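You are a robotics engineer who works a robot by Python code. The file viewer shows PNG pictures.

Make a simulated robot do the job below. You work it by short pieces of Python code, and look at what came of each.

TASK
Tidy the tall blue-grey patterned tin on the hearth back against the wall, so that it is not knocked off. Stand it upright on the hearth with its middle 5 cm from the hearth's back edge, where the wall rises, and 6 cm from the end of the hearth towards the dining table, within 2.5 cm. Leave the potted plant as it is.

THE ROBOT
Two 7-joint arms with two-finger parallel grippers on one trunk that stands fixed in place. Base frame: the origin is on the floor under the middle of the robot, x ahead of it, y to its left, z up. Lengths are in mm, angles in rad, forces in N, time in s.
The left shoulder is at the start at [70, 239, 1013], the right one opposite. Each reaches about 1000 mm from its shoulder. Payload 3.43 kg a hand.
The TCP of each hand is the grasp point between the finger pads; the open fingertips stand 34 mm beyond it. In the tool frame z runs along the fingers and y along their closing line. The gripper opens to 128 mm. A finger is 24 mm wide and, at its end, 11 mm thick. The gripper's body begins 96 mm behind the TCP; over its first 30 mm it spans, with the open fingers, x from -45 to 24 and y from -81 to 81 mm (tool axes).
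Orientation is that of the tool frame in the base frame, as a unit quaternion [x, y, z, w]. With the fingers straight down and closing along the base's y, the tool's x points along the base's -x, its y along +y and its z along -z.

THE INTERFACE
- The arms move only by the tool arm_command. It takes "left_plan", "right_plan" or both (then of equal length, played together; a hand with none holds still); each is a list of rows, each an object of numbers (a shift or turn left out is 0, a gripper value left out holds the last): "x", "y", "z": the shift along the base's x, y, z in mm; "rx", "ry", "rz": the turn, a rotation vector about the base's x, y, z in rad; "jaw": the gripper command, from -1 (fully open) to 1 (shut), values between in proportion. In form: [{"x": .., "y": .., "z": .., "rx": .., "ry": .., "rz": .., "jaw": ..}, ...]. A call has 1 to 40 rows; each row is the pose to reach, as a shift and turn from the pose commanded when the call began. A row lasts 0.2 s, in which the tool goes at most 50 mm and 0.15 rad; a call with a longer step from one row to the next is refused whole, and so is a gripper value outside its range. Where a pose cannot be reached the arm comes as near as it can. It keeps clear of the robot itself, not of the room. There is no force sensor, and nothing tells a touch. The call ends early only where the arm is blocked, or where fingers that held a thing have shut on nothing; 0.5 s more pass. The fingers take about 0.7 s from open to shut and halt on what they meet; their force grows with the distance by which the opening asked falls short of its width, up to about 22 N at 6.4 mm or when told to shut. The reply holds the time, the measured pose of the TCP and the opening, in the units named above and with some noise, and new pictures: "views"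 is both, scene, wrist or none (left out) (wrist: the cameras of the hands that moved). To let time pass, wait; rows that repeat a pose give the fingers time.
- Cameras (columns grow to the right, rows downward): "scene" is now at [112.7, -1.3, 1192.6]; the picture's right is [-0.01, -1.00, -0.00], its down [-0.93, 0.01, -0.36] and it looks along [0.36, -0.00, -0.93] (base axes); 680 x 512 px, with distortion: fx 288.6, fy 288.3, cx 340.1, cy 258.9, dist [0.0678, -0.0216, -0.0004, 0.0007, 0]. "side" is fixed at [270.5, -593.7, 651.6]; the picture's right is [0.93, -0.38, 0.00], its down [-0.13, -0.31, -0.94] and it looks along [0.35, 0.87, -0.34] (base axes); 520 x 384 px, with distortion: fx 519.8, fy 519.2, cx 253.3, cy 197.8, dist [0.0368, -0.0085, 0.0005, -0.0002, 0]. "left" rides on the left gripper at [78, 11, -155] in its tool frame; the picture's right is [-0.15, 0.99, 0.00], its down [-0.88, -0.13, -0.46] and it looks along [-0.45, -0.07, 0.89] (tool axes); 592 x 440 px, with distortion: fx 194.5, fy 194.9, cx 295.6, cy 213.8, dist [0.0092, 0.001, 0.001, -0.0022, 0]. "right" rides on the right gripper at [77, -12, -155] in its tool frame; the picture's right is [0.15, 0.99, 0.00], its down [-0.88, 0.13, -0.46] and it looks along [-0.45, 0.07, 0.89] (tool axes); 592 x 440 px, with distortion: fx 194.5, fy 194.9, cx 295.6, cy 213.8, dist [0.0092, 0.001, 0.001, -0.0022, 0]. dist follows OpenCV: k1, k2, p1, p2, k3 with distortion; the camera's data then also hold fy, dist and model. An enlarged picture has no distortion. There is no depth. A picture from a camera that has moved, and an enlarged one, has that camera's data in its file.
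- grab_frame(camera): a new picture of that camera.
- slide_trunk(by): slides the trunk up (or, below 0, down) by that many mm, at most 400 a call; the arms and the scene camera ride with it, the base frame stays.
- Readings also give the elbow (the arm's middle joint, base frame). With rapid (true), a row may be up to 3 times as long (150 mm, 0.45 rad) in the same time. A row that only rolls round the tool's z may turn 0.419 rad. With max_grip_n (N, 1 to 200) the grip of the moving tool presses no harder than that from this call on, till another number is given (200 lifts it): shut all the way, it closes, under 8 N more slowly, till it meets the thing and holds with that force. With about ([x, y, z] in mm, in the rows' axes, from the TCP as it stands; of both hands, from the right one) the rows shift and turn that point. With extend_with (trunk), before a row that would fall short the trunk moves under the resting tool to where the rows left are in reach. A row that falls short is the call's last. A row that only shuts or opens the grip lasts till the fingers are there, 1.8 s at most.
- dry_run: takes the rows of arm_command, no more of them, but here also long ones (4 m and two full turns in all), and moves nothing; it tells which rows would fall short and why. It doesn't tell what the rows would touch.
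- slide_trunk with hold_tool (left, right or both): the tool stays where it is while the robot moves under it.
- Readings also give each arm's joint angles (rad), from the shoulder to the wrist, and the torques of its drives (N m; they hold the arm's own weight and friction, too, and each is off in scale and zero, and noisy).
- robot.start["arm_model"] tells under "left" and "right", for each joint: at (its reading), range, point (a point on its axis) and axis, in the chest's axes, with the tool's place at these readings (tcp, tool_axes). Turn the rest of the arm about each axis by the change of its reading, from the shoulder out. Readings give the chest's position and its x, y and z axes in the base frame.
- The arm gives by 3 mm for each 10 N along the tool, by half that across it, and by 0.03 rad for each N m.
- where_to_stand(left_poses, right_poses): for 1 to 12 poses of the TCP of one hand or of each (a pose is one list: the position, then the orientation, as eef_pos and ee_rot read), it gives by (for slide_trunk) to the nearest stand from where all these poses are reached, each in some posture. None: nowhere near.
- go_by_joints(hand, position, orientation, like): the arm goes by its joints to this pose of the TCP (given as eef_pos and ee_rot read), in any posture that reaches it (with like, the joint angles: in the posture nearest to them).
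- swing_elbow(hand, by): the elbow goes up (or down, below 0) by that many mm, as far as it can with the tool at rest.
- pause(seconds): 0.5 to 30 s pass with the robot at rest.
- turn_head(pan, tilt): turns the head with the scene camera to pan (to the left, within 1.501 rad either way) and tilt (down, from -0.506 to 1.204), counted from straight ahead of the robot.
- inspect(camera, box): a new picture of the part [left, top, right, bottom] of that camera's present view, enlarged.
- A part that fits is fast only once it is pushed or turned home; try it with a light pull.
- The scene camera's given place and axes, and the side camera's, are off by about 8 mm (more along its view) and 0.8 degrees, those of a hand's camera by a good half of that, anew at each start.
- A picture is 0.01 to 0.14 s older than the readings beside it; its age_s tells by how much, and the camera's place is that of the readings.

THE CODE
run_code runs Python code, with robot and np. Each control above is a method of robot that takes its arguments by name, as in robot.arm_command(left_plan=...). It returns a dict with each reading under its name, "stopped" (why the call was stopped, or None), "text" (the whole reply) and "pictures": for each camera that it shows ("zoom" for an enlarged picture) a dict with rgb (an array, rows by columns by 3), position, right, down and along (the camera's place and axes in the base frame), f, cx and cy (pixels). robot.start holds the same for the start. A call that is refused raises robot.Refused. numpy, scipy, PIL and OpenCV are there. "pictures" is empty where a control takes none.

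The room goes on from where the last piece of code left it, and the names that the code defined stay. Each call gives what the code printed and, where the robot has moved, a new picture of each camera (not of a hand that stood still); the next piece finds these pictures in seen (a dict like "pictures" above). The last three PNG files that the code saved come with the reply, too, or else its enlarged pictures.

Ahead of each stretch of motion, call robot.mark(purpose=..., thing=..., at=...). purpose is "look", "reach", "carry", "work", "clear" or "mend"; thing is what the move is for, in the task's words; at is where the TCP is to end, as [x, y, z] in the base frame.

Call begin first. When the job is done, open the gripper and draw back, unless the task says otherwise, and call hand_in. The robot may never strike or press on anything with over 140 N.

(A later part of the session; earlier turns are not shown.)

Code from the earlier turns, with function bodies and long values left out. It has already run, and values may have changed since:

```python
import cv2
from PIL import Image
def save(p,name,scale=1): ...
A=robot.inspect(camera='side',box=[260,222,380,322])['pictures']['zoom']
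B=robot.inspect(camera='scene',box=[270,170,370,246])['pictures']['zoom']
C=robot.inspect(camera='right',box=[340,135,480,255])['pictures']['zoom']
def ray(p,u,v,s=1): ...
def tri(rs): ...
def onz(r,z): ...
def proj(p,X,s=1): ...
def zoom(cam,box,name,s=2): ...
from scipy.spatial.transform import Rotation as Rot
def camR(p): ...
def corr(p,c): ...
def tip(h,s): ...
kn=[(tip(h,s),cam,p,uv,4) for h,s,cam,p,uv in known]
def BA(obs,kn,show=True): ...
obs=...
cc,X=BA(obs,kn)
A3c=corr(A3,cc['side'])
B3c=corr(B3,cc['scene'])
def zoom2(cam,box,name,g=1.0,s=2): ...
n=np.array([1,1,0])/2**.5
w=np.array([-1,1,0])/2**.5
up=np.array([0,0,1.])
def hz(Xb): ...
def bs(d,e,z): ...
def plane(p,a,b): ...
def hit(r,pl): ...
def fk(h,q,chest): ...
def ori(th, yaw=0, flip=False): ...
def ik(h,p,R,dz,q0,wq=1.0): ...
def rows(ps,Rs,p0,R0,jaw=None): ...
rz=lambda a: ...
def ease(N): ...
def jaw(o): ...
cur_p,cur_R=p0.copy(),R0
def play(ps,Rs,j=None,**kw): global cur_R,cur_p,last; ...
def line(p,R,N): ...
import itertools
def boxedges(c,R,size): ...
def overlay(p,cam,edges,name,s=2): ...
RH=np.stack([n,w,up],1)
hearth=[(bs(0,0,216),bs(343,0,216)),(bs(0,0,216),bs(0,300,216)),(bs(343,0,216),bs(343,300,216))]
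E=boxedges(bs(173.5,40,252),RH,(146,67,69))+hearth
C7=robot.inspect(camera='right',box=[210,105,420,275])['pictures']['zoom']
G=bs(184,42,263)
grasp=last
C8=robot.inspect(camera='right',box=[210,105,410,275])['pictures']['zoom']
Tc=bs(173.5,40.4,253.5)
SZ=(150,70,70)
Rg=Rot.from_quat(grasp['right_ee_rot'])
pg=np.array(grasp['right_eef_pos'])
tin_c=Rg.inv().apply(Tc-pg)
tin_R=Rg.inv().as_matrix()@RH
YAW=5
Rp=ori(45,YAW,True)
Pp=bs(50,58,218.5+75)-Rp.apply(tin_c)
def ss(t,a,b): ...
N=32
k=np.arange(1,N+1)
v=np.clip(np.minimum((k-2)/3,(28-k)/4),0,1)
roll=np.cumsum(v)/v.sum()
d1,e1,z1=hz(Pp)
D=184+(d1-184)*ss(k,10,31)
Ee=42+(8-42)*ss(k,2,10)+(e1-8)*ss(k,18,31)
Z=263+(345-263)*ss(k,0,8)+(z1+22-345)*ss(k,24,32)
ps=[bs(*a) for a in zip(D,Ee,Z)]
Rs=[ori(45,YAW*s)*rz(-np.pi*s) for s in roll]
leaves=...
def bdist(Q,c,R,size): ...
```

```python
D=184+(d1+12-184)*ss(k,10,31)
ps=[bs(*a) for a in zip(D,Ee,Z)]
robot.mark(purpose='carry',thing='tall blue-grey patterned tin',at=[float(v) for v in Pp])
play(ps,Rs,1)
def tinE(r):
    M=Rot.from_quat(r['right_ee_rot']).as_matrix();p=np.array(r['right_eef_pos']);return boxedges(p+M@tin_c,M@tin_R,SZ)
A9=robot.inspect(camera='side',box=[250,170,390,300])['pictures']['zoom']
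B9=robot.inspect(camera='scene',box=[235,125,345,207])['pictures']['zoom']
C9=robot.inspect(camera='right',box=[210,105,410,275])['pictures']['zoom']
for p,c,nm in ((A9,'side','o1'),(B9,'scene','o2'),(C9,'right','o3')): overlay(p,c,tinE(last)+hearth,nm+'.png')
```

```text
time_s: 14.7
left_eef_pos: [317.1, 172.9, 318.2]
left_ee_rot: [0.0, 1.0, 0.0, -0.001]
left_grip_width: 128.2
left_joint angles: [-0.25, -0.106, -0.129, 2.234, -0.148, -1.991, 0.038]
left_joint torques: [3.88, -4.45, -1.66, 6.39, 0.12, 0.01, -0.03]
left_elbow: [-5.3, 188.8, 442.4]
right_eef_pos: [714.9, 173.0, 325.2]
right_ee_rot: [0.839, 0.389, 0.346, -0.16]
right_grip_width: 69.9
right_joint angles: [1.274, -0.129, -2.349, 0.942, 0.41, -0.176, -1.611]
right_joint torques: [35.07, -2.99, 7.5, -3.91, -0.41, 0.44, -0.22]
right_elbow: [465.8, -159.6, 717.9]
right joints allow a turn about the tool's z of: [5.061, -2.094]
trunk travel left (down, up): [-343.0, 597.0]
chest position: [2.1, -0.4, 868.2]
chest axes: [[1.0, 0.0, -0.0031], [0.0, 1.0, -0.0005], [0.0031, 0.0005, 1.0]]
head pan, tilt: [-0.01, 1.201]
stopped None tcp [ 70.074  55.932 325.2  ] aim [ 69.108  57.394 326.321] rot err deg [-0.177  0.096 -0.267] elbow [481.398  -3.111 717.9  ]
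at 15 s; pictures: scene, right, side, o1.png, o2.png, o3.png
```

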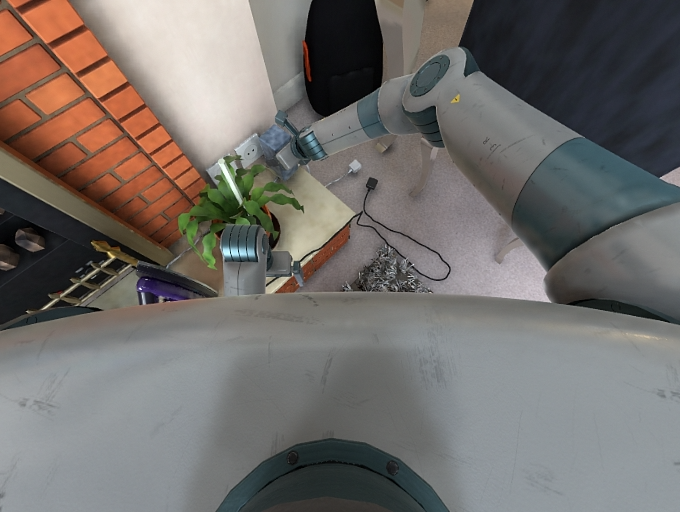

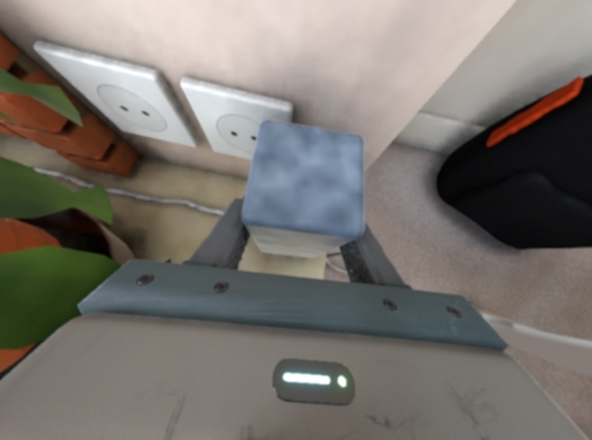

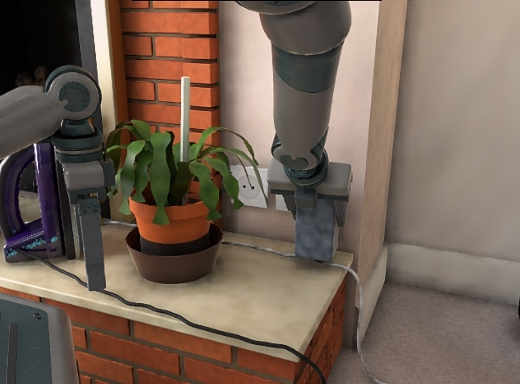

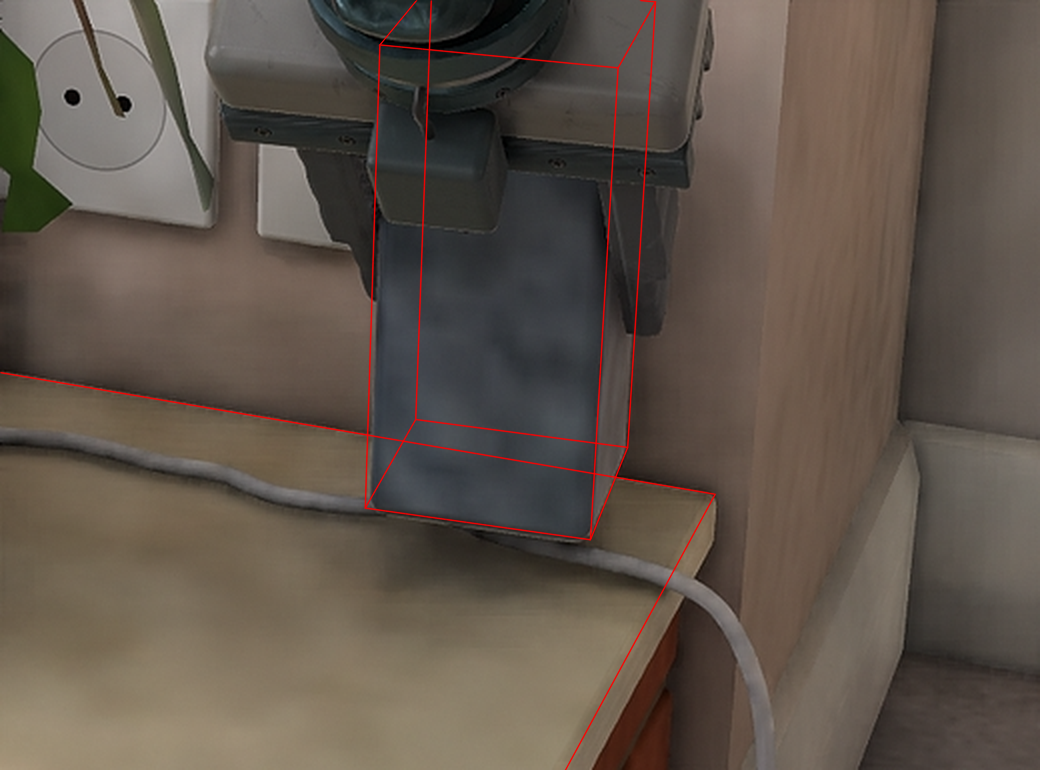

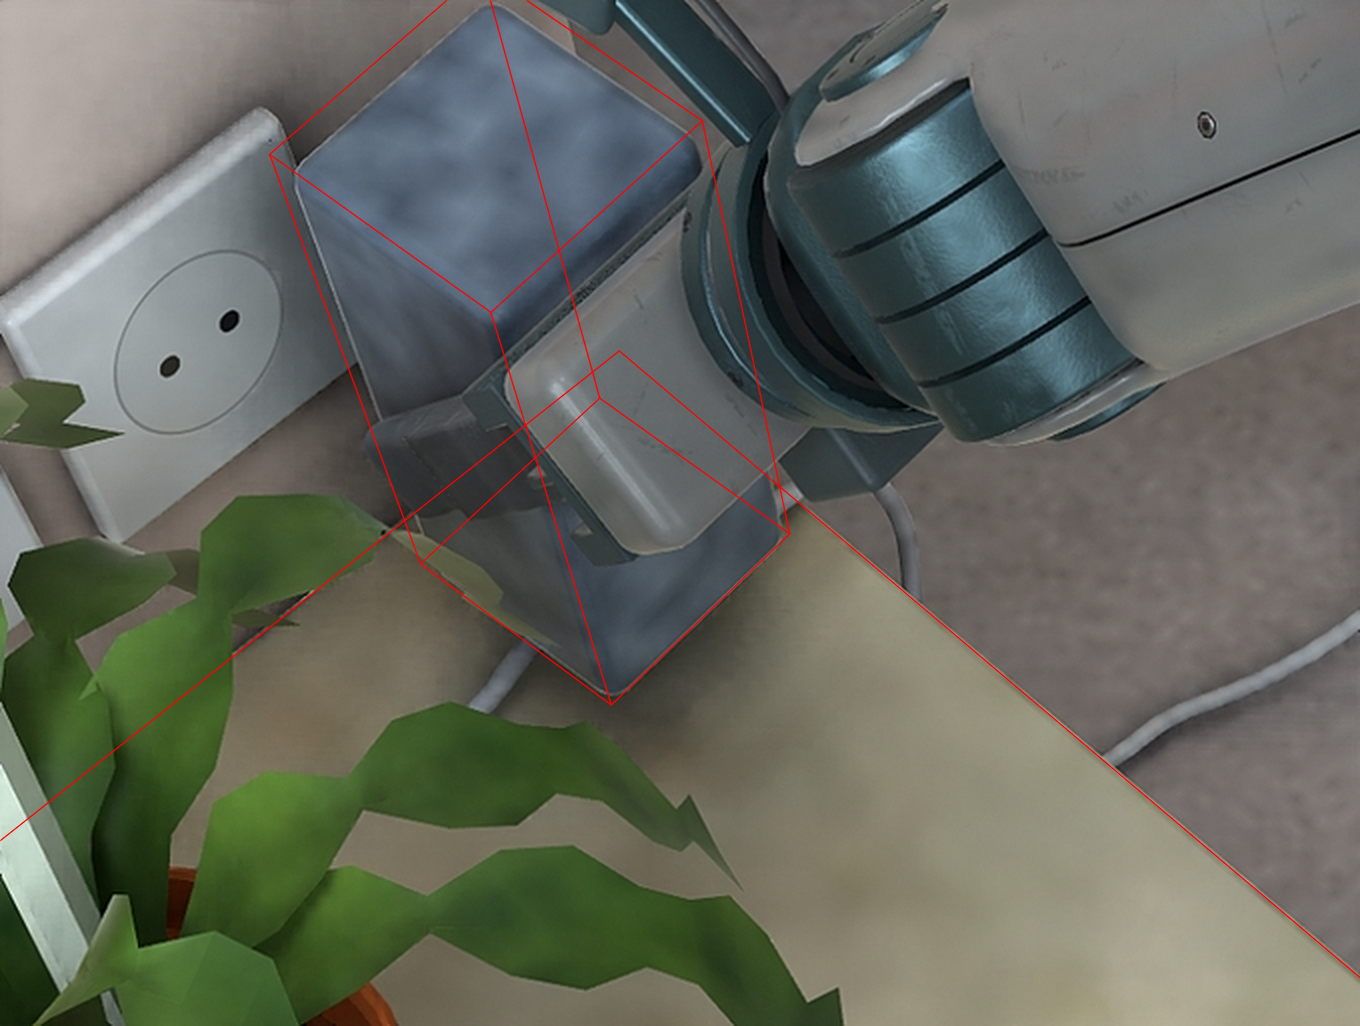

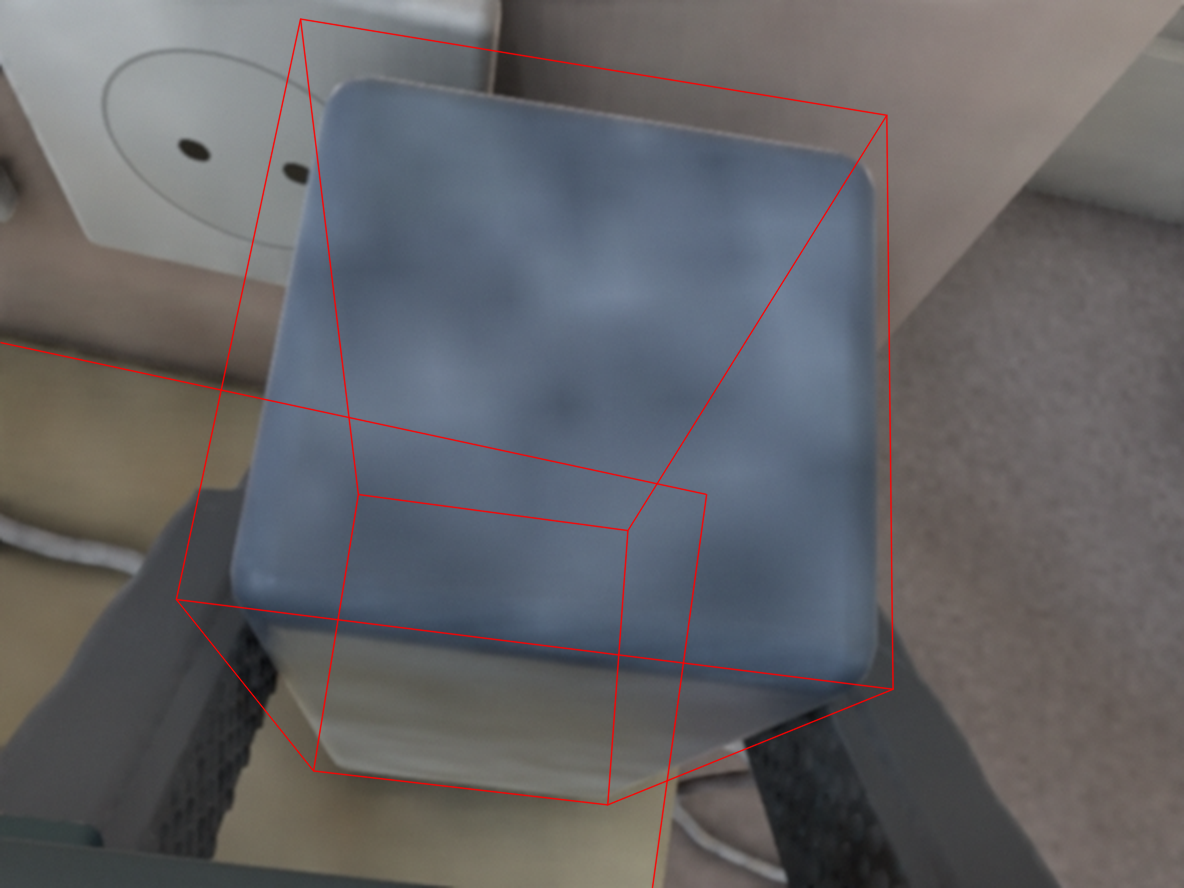

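```python
hover=last
d0,e0,z0=hz(cur_p)
path=[(d0-2,e0,z0-1.5),(d0-6,e0+.7,z0-4.5),(d0-10,e0+1.3,z0-7.5),(d0-12,e0+1.5,z0-10.5),(d0-12,e0+1.5,z0-13),(d0-12,e0+1.5,z0-15.5),(d0-12,e0+1.5,z0-17.5)]
play([bs(*a) for a in path],[Rp]*len(path),1)
def look3():
    a=robot.inspect(camera='side',box=[275,215,370,285])['pictures']['zoom']
    b=robot.inspect(camera='scene',box=[235,125,345,207])['pictures']['zoom']
    c=robot.inspect(camera='right',box=[210,105,410,275])['pictures']['zoom']
    for p,nm in ((a,'o1'),(b,'o2'),(c,'o3')): save(p,nm+'.png',2)
    return a,b,c
V1=look3()
```

```text
time_s: 16.4
left_eef_pos: [316.8, 172.8, 318.3]
left_ee_rot: [0.0, 1.0, 0.0, -0.001]
left_grip_width: 128.2
left_joint angles: [-0.25, -0.106, -0.127, 2.231, -0.147, -1.99, 0.038]
left_joint torques: [4.55, -4.19, -1.7, 6.12, 0.11, -0.02, -0.03]
left_elbow: [-5.3, 188.8, 442.4]
right_eef_pos: [722.5, 183.9, 311.9]
right_ee_rot: [0.839, 0.388, 0.346, -0.159]
right_grip_width: 69.9
right_joint angles: [1.241, -0.194, -2.421, 0.808, 0.459, -0.105, -1.599]
right_joint torques: [25.02, -2.54, 2.8, -3.24, -0.05, 0.3, -0.19]
right_elbow: [455.1, -136.1, 705.8]
right joints allow a turn about the tool's z of: [5.411, -2.269]
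trunk travel left (down, up): [-343.0, 597.0]
chest position: [1.8, 0.9, 868.4]
chest axes: [[1.0, 0.0, -0.0017], [0.0, 1.0, -0.0003], [0.0017, 0.0003, 1.0]]
head pan, tilt: [-0.01, 1.201]
stopped None tcp [ 56.993  58.266 311.9  ] aim [ 57.108  58.894 308.821] rot err deg [-0.233  0.07  -0.403] elbow [472.347  21.072 705.8  ]
at 16 s; pictures: scene, right, side, o1.png, o2.png, o3.png
```

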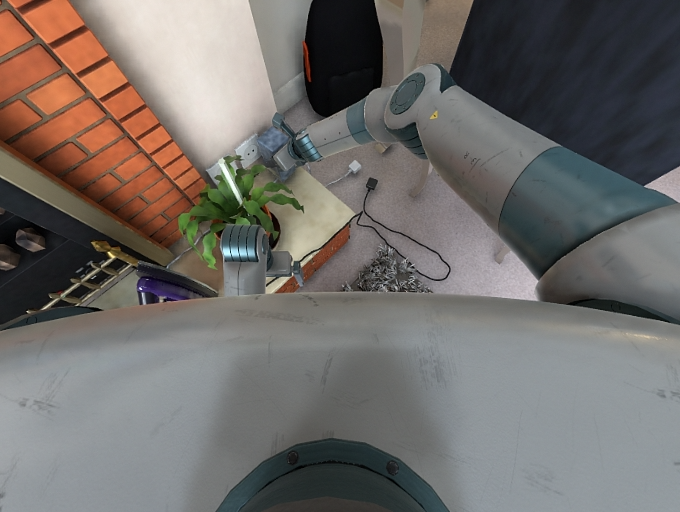

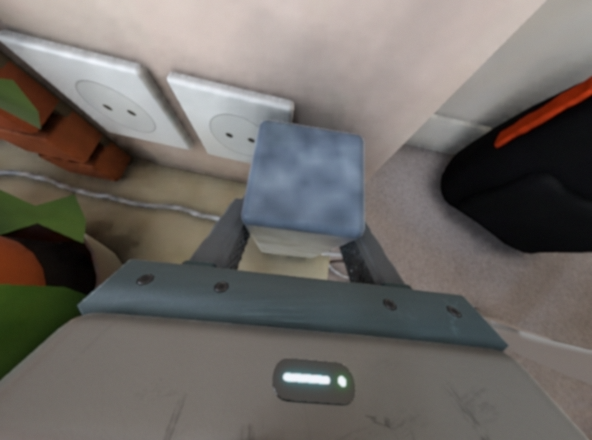

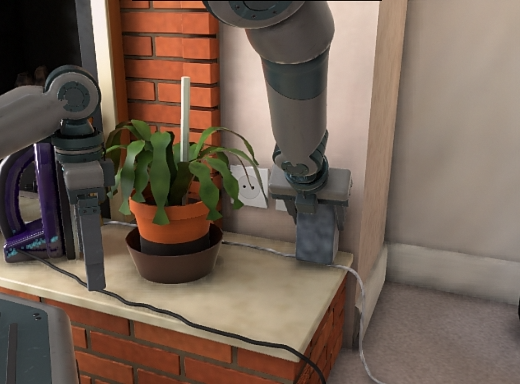

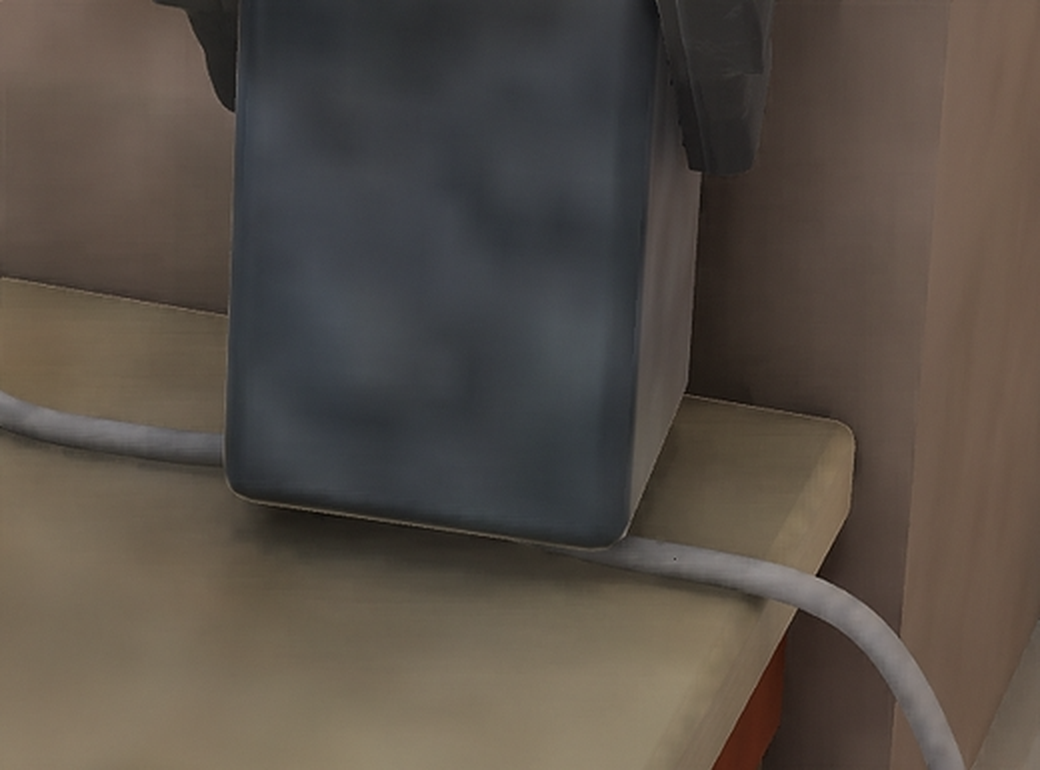

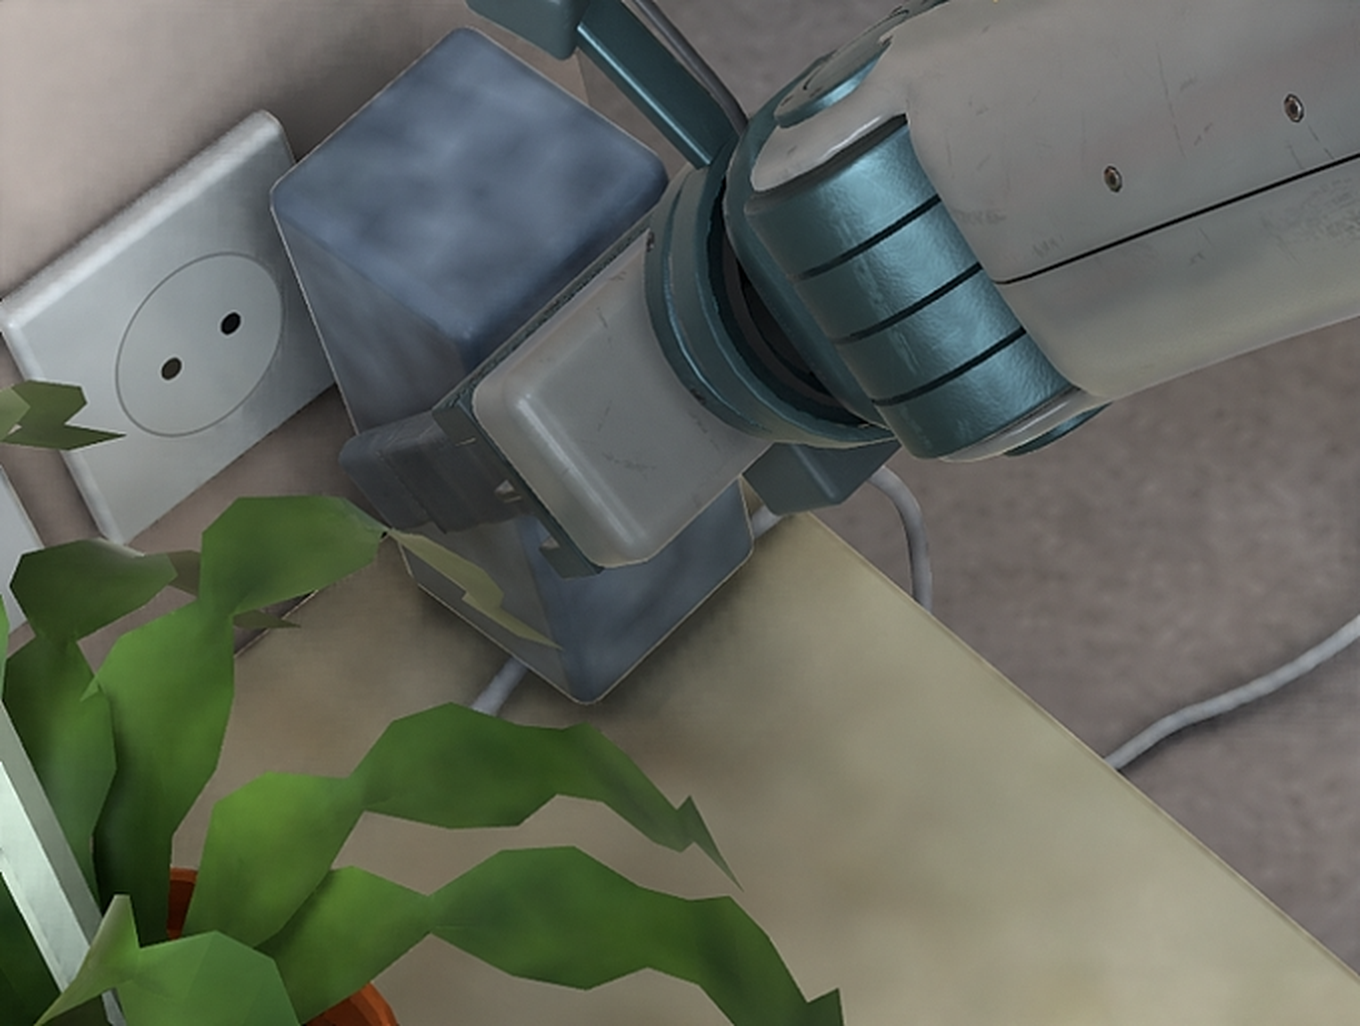

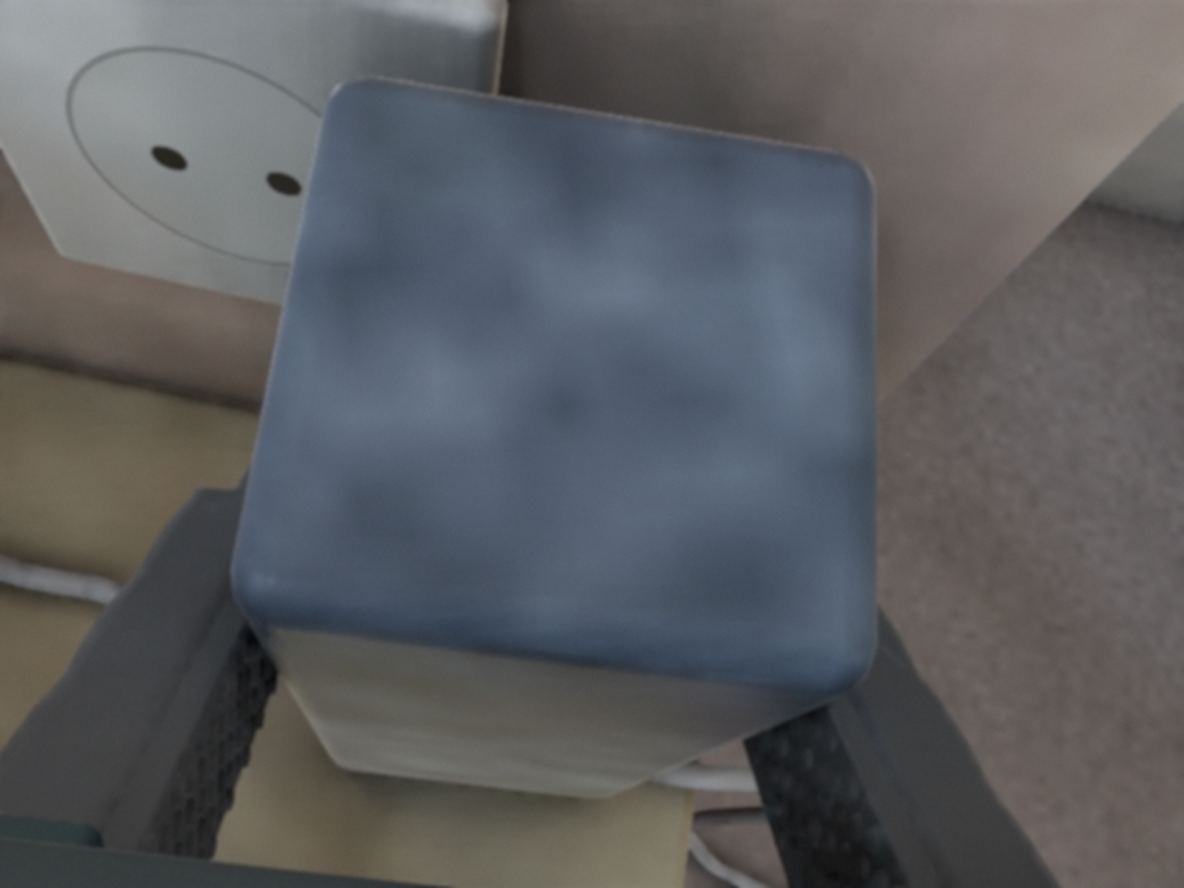

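```python
contact=last
obs2=[o for o in obs]+[('s1','right',C7,(603,759),3),('s2','right',C7,(649,764),3),('s2','right',C9,(194,150),5),('s1','right',V1[2],(284,184),5),('s2','right',V1[2],(169,158),5),('s1','scene',B9,(229,321),4),('s2','scene',B9,(169,366),4),('s1','scene',V1[1],(231,323),4),('s2','scene',V1[1],(171,368),4)]
kn2=[(a,b,c,d,e if b in('side','scene') else 10) for a,b,c,d,e in kn]
cc,X=BA(obs2,kn2)
for k_ in X: print(k_,hz(X[k_]))
pls=[plane(corr(p,cc[c]),a,b) for p,c,a,b in [(B,'scene',(305,0),(335,140)),(A,'side',(836,0),(790,640)),(C7,'right',(341,515),(288,865)),(V1[2],'right',(1184,100),(880,400)),(C9,'right',(1184,5),(880,345))]]
for z in (220,300):
    M=np.array([N_[:2] for o,N_ in pls]);b=np.array([o@N_-z*N_[2] for o,N_ in pls]);s=np.linalg.lstsq(M,b,rcond=None)[0];print('wall corner',hz(np.r_[s,z]),M@s-b)
Ac,Bc,Cc=corr(A,cc['side']),corr(B,cc['scene']),corr(C,cc['right'])
a,b,c=[corr(p,cc[k_]) for p,k_ in zip(V1,('side','scene','right'))]
for nm,p,uvs in [('B',Bc,[(315,368),(280,381),(240,405),(185,465),(130,525),(60,556),(0,600)]),('C',Cc,[(600,741),(650,720),(930,596),(1030,545)]),('b',b,[(480,708),(520,668),(765,518)]),('c',c,[(0,570),(110,592),(680,776)]),('a',a,[(0,408),(220,450),(640,554),(760,580)])]:
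    print(nm,[hz(onz(ray(p,*uv,2),221.5))[:2].round(1).tolist() for uv in uvs])
print('back edge',[hz(onz(ray(p,*uv,2),217))[:2].round(1).tolist() for p,uv in [(c,(0,358)),(c,(250,410)),(Bc,(300,127)),(Bc,(20,360)),(a,(690,396))]])
overlay(V1[0],'side',tinE(last)+hearth,'o1.png')
W=zoom('right',[0,100,400,300],'o2.png')
```

```text
side [ 1.201 -5.225 -3.354] [ 0.261  0.391 -0.031]
scene [ 0.711  2.719 -8.463] [-1.218 -0.055  0.339]
right [-0.984 -1.546  4.591] [-0.113 -0.118  0.071]
left [-2.458 -4.467  3.112] [ 0.01   0.095 -0.117]
BNL [577.341  60.955 220.318]
BNR [625.478  14.03  219.058]
HB [804.57  182.642 216.517]
HF [561.853 -60.062 214.279]
TFL [681.677 164.08  285.782]
TFR [728.782 116.312 285.827]
TNL [578.08   61.544 286.533]
TNR [624.48   13.302 288.881]
lf1 [479.589  90.16  370.038]
lf2 [506.817  93.634 371.136]
pb [ 802.431 -139.327   36.459]
pw [890.465 -72.214  33.569]
s1 [722.258 255.15  327.554]
s2 [708.781 268.556 327.727]
s3 [651.357 325.446 328.161]
s4 [637.918 339.034 328.204]
stake [496.215 233.38  561.723]
big TNR side [-1.712  0.267]
BNL [246.571  73.973 220.318]
BNR [245.714   6.755 219.058]
HB [ -0.15   -0.656 216.517]
HF [343.094  -0.647 214.279]
TFL [ 99.874  73.117 285.782]
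TFR [100.342   6.032 285.827]
TNL [245.632  73.867 286.533]
TNR [246.934   6.946 288.881]
lf1 [295.04  163.745 370.038]
lf2 [273.332 146.949 371.136]
pb [ 229.029 -226.81    36.459]
pw [ 119.323 -241.604   33.569]
s1 [  6.783 108.819 327.554]
s2 [  6.833 127.828 327.727]
s3 [  7.21  208.66  328.161]
s4 [  7.106 227.77  328.204]
stake [182.012 253.261 561.723]
wall corner [ -2.36  -11.216 220.   ] [-0.054  0.187  0.273  0.066  0.092]
wall corner [ -0.197 -11.001 300.   ] [ 0.837  0.377  0.567 -0.344 -0.268]
B [[65.6, 55.2], [61.5, 65.1], [59.1, 78.4], [62.4, 102.5], [65.6, 126.4], [58.8, 146.7], [57.2, 167.8]]
C [[74.3, -8.9], [72.2, 8.7], [64.0, 103.0], [63.8, 135.4]]
b [[63.3, 107.4], [61.5, 91.3], [73.5, 11.6]]
c [[57.1, 178.2], [56.9, 151.0], [73.6, 3.5]]
a [[62.7, 138.5], [63.7, 97.2], [74.2, 19.6], [75.8, -1.2]]
back edge [[-0.2, 199.2], [-0.7, 131.9], [-0.7, 1.0], [-0.3, 111.3], [0.7, 28.9]]
at 16 s; pictures: o1.png, o2.png
```

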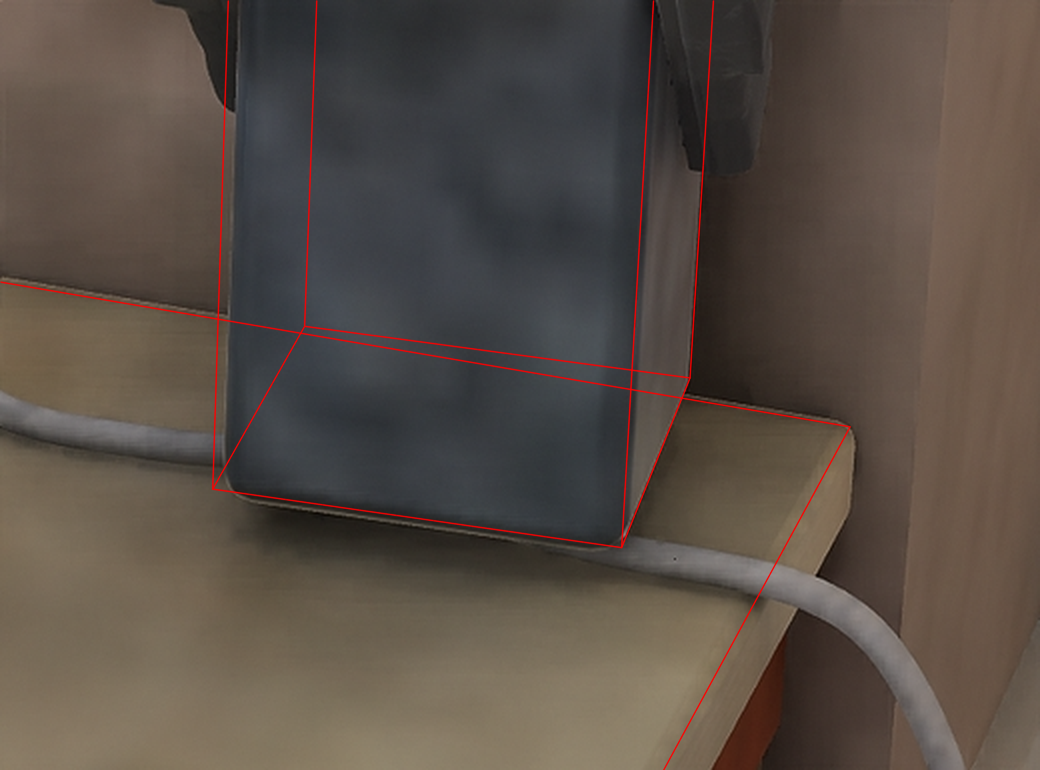

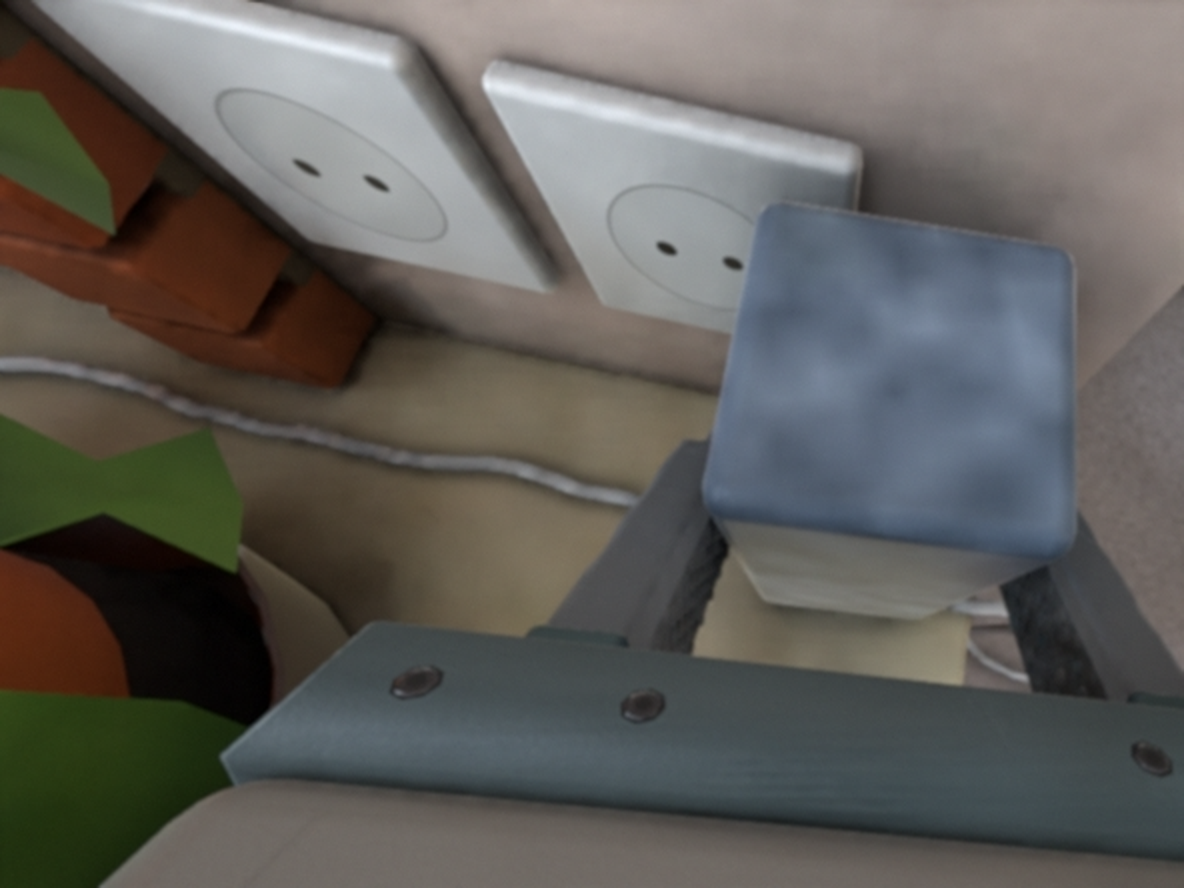

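```python
ZH=218.0
Ft=ori(45,0,True).inv().apply(-23*n-83*up)   # centre of the rounded lower front edge, tool frame
def poseF(d,e,gap,al,yaw):
    R=ori(45+al,yaw,True);return bs(d,e,ZH+5+gap)-R.apply(Ft),R
F0=hz(cur_p+cur_R.apply(Ft));print(F0)
k=np.arange(1,16)
al=32*ss(k,1,10);yw=5*(1-ss(k,1,8));Fe=F0[1]+(15-F0[1])*ss(k,1,10);Fd=F0[0]+(60-F0[0])*ss(k,3,11)
g0=F0[2]-ZH-5;gap=g0+(15-g0)*ss(k,0,3)+(2.5-15)*ss(k,9,15)
PP=[poseF(*a) for a in zip(Fd,Fe,gap,al,yw)]
def chk(PP):
  for p,R in PP:
    M=R.as_matrix();V=hz(np.array(boxedges(p+M@tin_c,M@tin_R,SZ)).reshape(-1,3));Vb=np.array(boxedges(p+M@[-10,0,-125],M,(70,124,60))).reshape(-1,3)
    print(hz(p).round(1),'low %.1f wall %.1f leaf tin %.0f body %.0f cam %.0f bodylow %.0f'%(V[:,2].min()-ZH,V[:,0].min(),bdist(leaves,p+M@tin_c,M@tin_R,SZ),bdist(leaves,p+M@[-10,0,-125],M,(70,124,60)),bdist(leaves,p+M@[83,-13,-167],M,(40,40,40)),Vb[:,2].min()-ZH))
chk(PP)
k=np.arange(1,23)
PQ=[poseF(*a) for a in zip(60+21*ss(k,0,9)-3*ss(k,19,22),15+(57-15)*ss(k,8,20),2.3+0*k,32*(1-ss(k,1,12)),5*ss(k,8,18))]
chk(PQ)
print(robot.dry_run(right_plan=rows([a for a,b in PP+PQ],[b for a,b in PP+PQ],cur_p,cur_R))['text'])
```

```text
[ 80.021  56.89  225.821]
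[ 57.1  58.9 312. ] low 8.0 wall 11.9 leaf tin 72 body 11 cam 84 bodylow 129
[ 58.7  57.2 318.3] low 13.8 wall 12.0 leaf tin 71 body 15 cam 87 bodylow 134
[ 63.   52.8 322.4] low 16.7 wall 12.4 leaf tin 68 body 19 cam 88 bodylow 133
[ 68.4  46.6 323.5] low 16.4 wall 12.3 leaf tin 66 body 24 cam 89 bodylow 126
[ 73.7  39.5 324.1] low 16.0 wall 11.5 leaf tin 65 body 29 cam 92 bodylow 118
[ 78.4  32.4 324. ] low 15.7 wall 10.3 leaf tin 65 body 35 cam 97 bodylow 108
[ 82.3  25.8 323.2] low 15.4 wall 8.9 leaf tin 67 body 41 cam 103 bodylow 98
[ 84.9  20.3 322.1] low 15.2 wall 7.3 leaf tin 70 body 46 cam 100 bodylow 89
[ 86.   16.4 321. ] low 15.1 wall 5.6 leaf tin 73 body 50 cam 99 bodylow 83
[ 85.3  15.  319.7] low 14.1 wall 4.0 leaf tin 74 body 51 cam 99 bodylow 79
[ 84.5  15.  317.3] low 11.8 wall 3.1 leaf tin 74 body 51 cam 98 bodylow 77
[ 84.5  15.  314.3] low 8.8 wall 3.1 leaf tin 74 body 50 cam 96 bodylow 74
[ 84.5  15.  311.3] low 5.8 wall 3.1 leaf tin 74 body 50 cam 95 bodylow 71
[ 84.5  15.  309. ] low 3.4 wall 3.1 leaf tin 74 body 50 cam 95 bodylow 69
[ 84.5  15.  308.1] low 2.5 wall 3.1 leaf tin 74 body 50 cam 94 bodylow 68
[ 85.2  15.  307.9] low 2.3 wall 3.8 leaf tin 74 body 50 cam 94 bodylow 67
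[ 86.1  15.  308.2] low 2.3 wall 5.4 leaf tin 74 body 50 cam 95 bodylow 69
[ 85.9  15.  309. ] low 2.4 wall 7.1 leaf tin 74 body 50 cam 97 bodylow 74
[ 84.7  15.  309.9] low 2.6 wall 8.9 leaf tin 75 body 49 cam 101 bodylow 80
[ 82.6  15.  310.8] low 2.8 wall 10.8 leaf tin 76 body 48 cam 106 bodylow 88
[ 79.6  15.  311.3] low 3.0 wall 12.6 leaf tin 79 body 48 cam 107 bodylow 96
[ 75.8  15.  311.4] low 3.3 wall 14.2 leaf tin 82 body 47 cam 105 bodylow 104
[ 71.5  15.  311. ] low 3.6 wall 15.4 leaf tin 86 body 46 cam 106 bodylow 111
[ 66.6  15.9 310.2] low 3.9 wall 15.6 leaf tin 90 body 45 cam 107 bodylow 117
[ 62.1  18.3 309.3] low 4.1 wall 15.3 leaf tin 92 body 43 cam 108 bodylow 122
[ 59.1  22.  308.6] low 4.3 wall 15.0 leaf tin 92 body 41 cam 107 bodylow 125
[ 58.   26.6 308.3] low 4.3 wall 14.6 leaf tin 90 body 37 cam 105 bodylow 126
[ 58.   31.8 308.3] low 4.3 wall 14.2 leaf tin 87 body 33 cam 101 bodylow 126
[ 58.   37.3 308.3] low 4.3 wall 13.8 leaf tin 83 body 29 cam 97 bodylow 126
[ 58.1  42.8 308.3] low 4.3 wall 13.4 leaf tin 80 body 25 cam 93 bodylow 126
[ 58.1  47.9 308.3] low 4.3 wall 13.1 leaf tin 77 body 20 cam 90 bodylow 126
[ 58.1  52.4 308.3] low 4.3 wall 12.9 leaf tin 74 body 17 cam 86 bodylow 126
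[ 58.1  55.9 308.3] low 4.3 wall 12.9 leaf tin 72 body 13 cam 84 bodylow 126
[ 58.1  58.2 308.3] low 4.3 wall 12.9 leaf tin 71 body 11 cam 82 bodylow 126
[ 57.3  59.  308.3] low 4.3 wall 12.1 leaf tin 72 body 10 cam 82 bodylow 126
[ 55.9  59.  308.3] low 4.3 wall 10.6 leaf tin 73 body 10 cam 82 bodylow 126
[ 55.1  59.  308.3] low 4.3 wall 9.9 leaf tin 74 body 10 cam 83 bodylow 126
every row is in reach
at 16 s; pictures: scene, side
```

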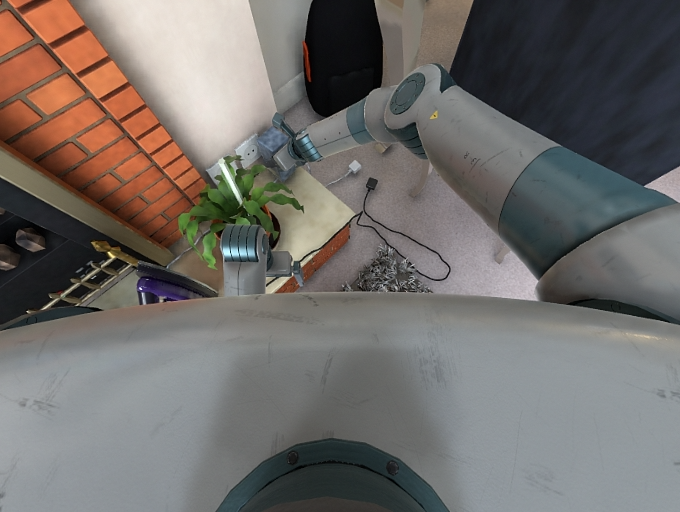

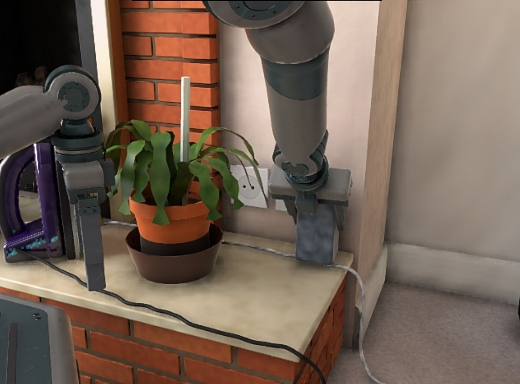

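```python
robot.mark(purpose='mend',thing='tall blue-grey patterned tin (resting on the white lead)',at=[float(v) for v in PP[-1][0]])
play([a for a,b in PP],[b for a,b in PP],1)
print('edge',hz(np.array(last['right_eef_pos'])+Rot.from_quat(last['right_ee_rot']).apply(Ft)))
V2=look3()
```

```text
time_s: 19.9
left_eef_pos: [317.0, 172.8, 318.3]
left_ee_rot: [0.0, 1.0, 0.0, -0.001]
left_grip_width: 128.2
left_joint angles: [-0.25, -0.106, -0.127, 2.232, -0.148, -1.991, 0.038]
left_joint torques: [4.44, -4.41, -1.71, 6.1, 0.11, -0.02, -0.04]
left_elbow: [-5.3, 188.8, 442.4]
right_eef_pos: [732.3, 133.8, 309.3]
right_ee_rot: [0.724, 0.3, 0.574, -0.237]
right_grip_width: 69.9
right_joint angles: [0.52, -0.098, -0.663, 0.724, -0.846, 0.267, -2.114]
right_joint torques: [23.62, -5.44, 2.18, 2.61, 0.02, 0.84, -0.24]
right_elbow: [305.4, -176.1, 506.6]
right joints allow a turn about the tool's z of: [6.283, -1.047]
trunk travel left (down, up): [-343.0, 597.0]
chest position: [2.1, 0.8, 868.3]
chest axes: [[1.0, -0.0001, -0.0021], [0.0001, 1.0, -0.0002], [0.0021, 0.0002, 1.0]]
head pan, tilt: [-0.01, 1.201]
stopped None tcp [ 85.489  15.91  309.3  ] aim [ 84.478  15.    308.076] rot err deg [-0.2    0.101 -0.041] elbow [606.485  98.641 506.6  ]
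edge [ 61.318  15.791 226.633]
at 20 s; pictures: scene, right, side, o1.png, o2.png, o3.png
```

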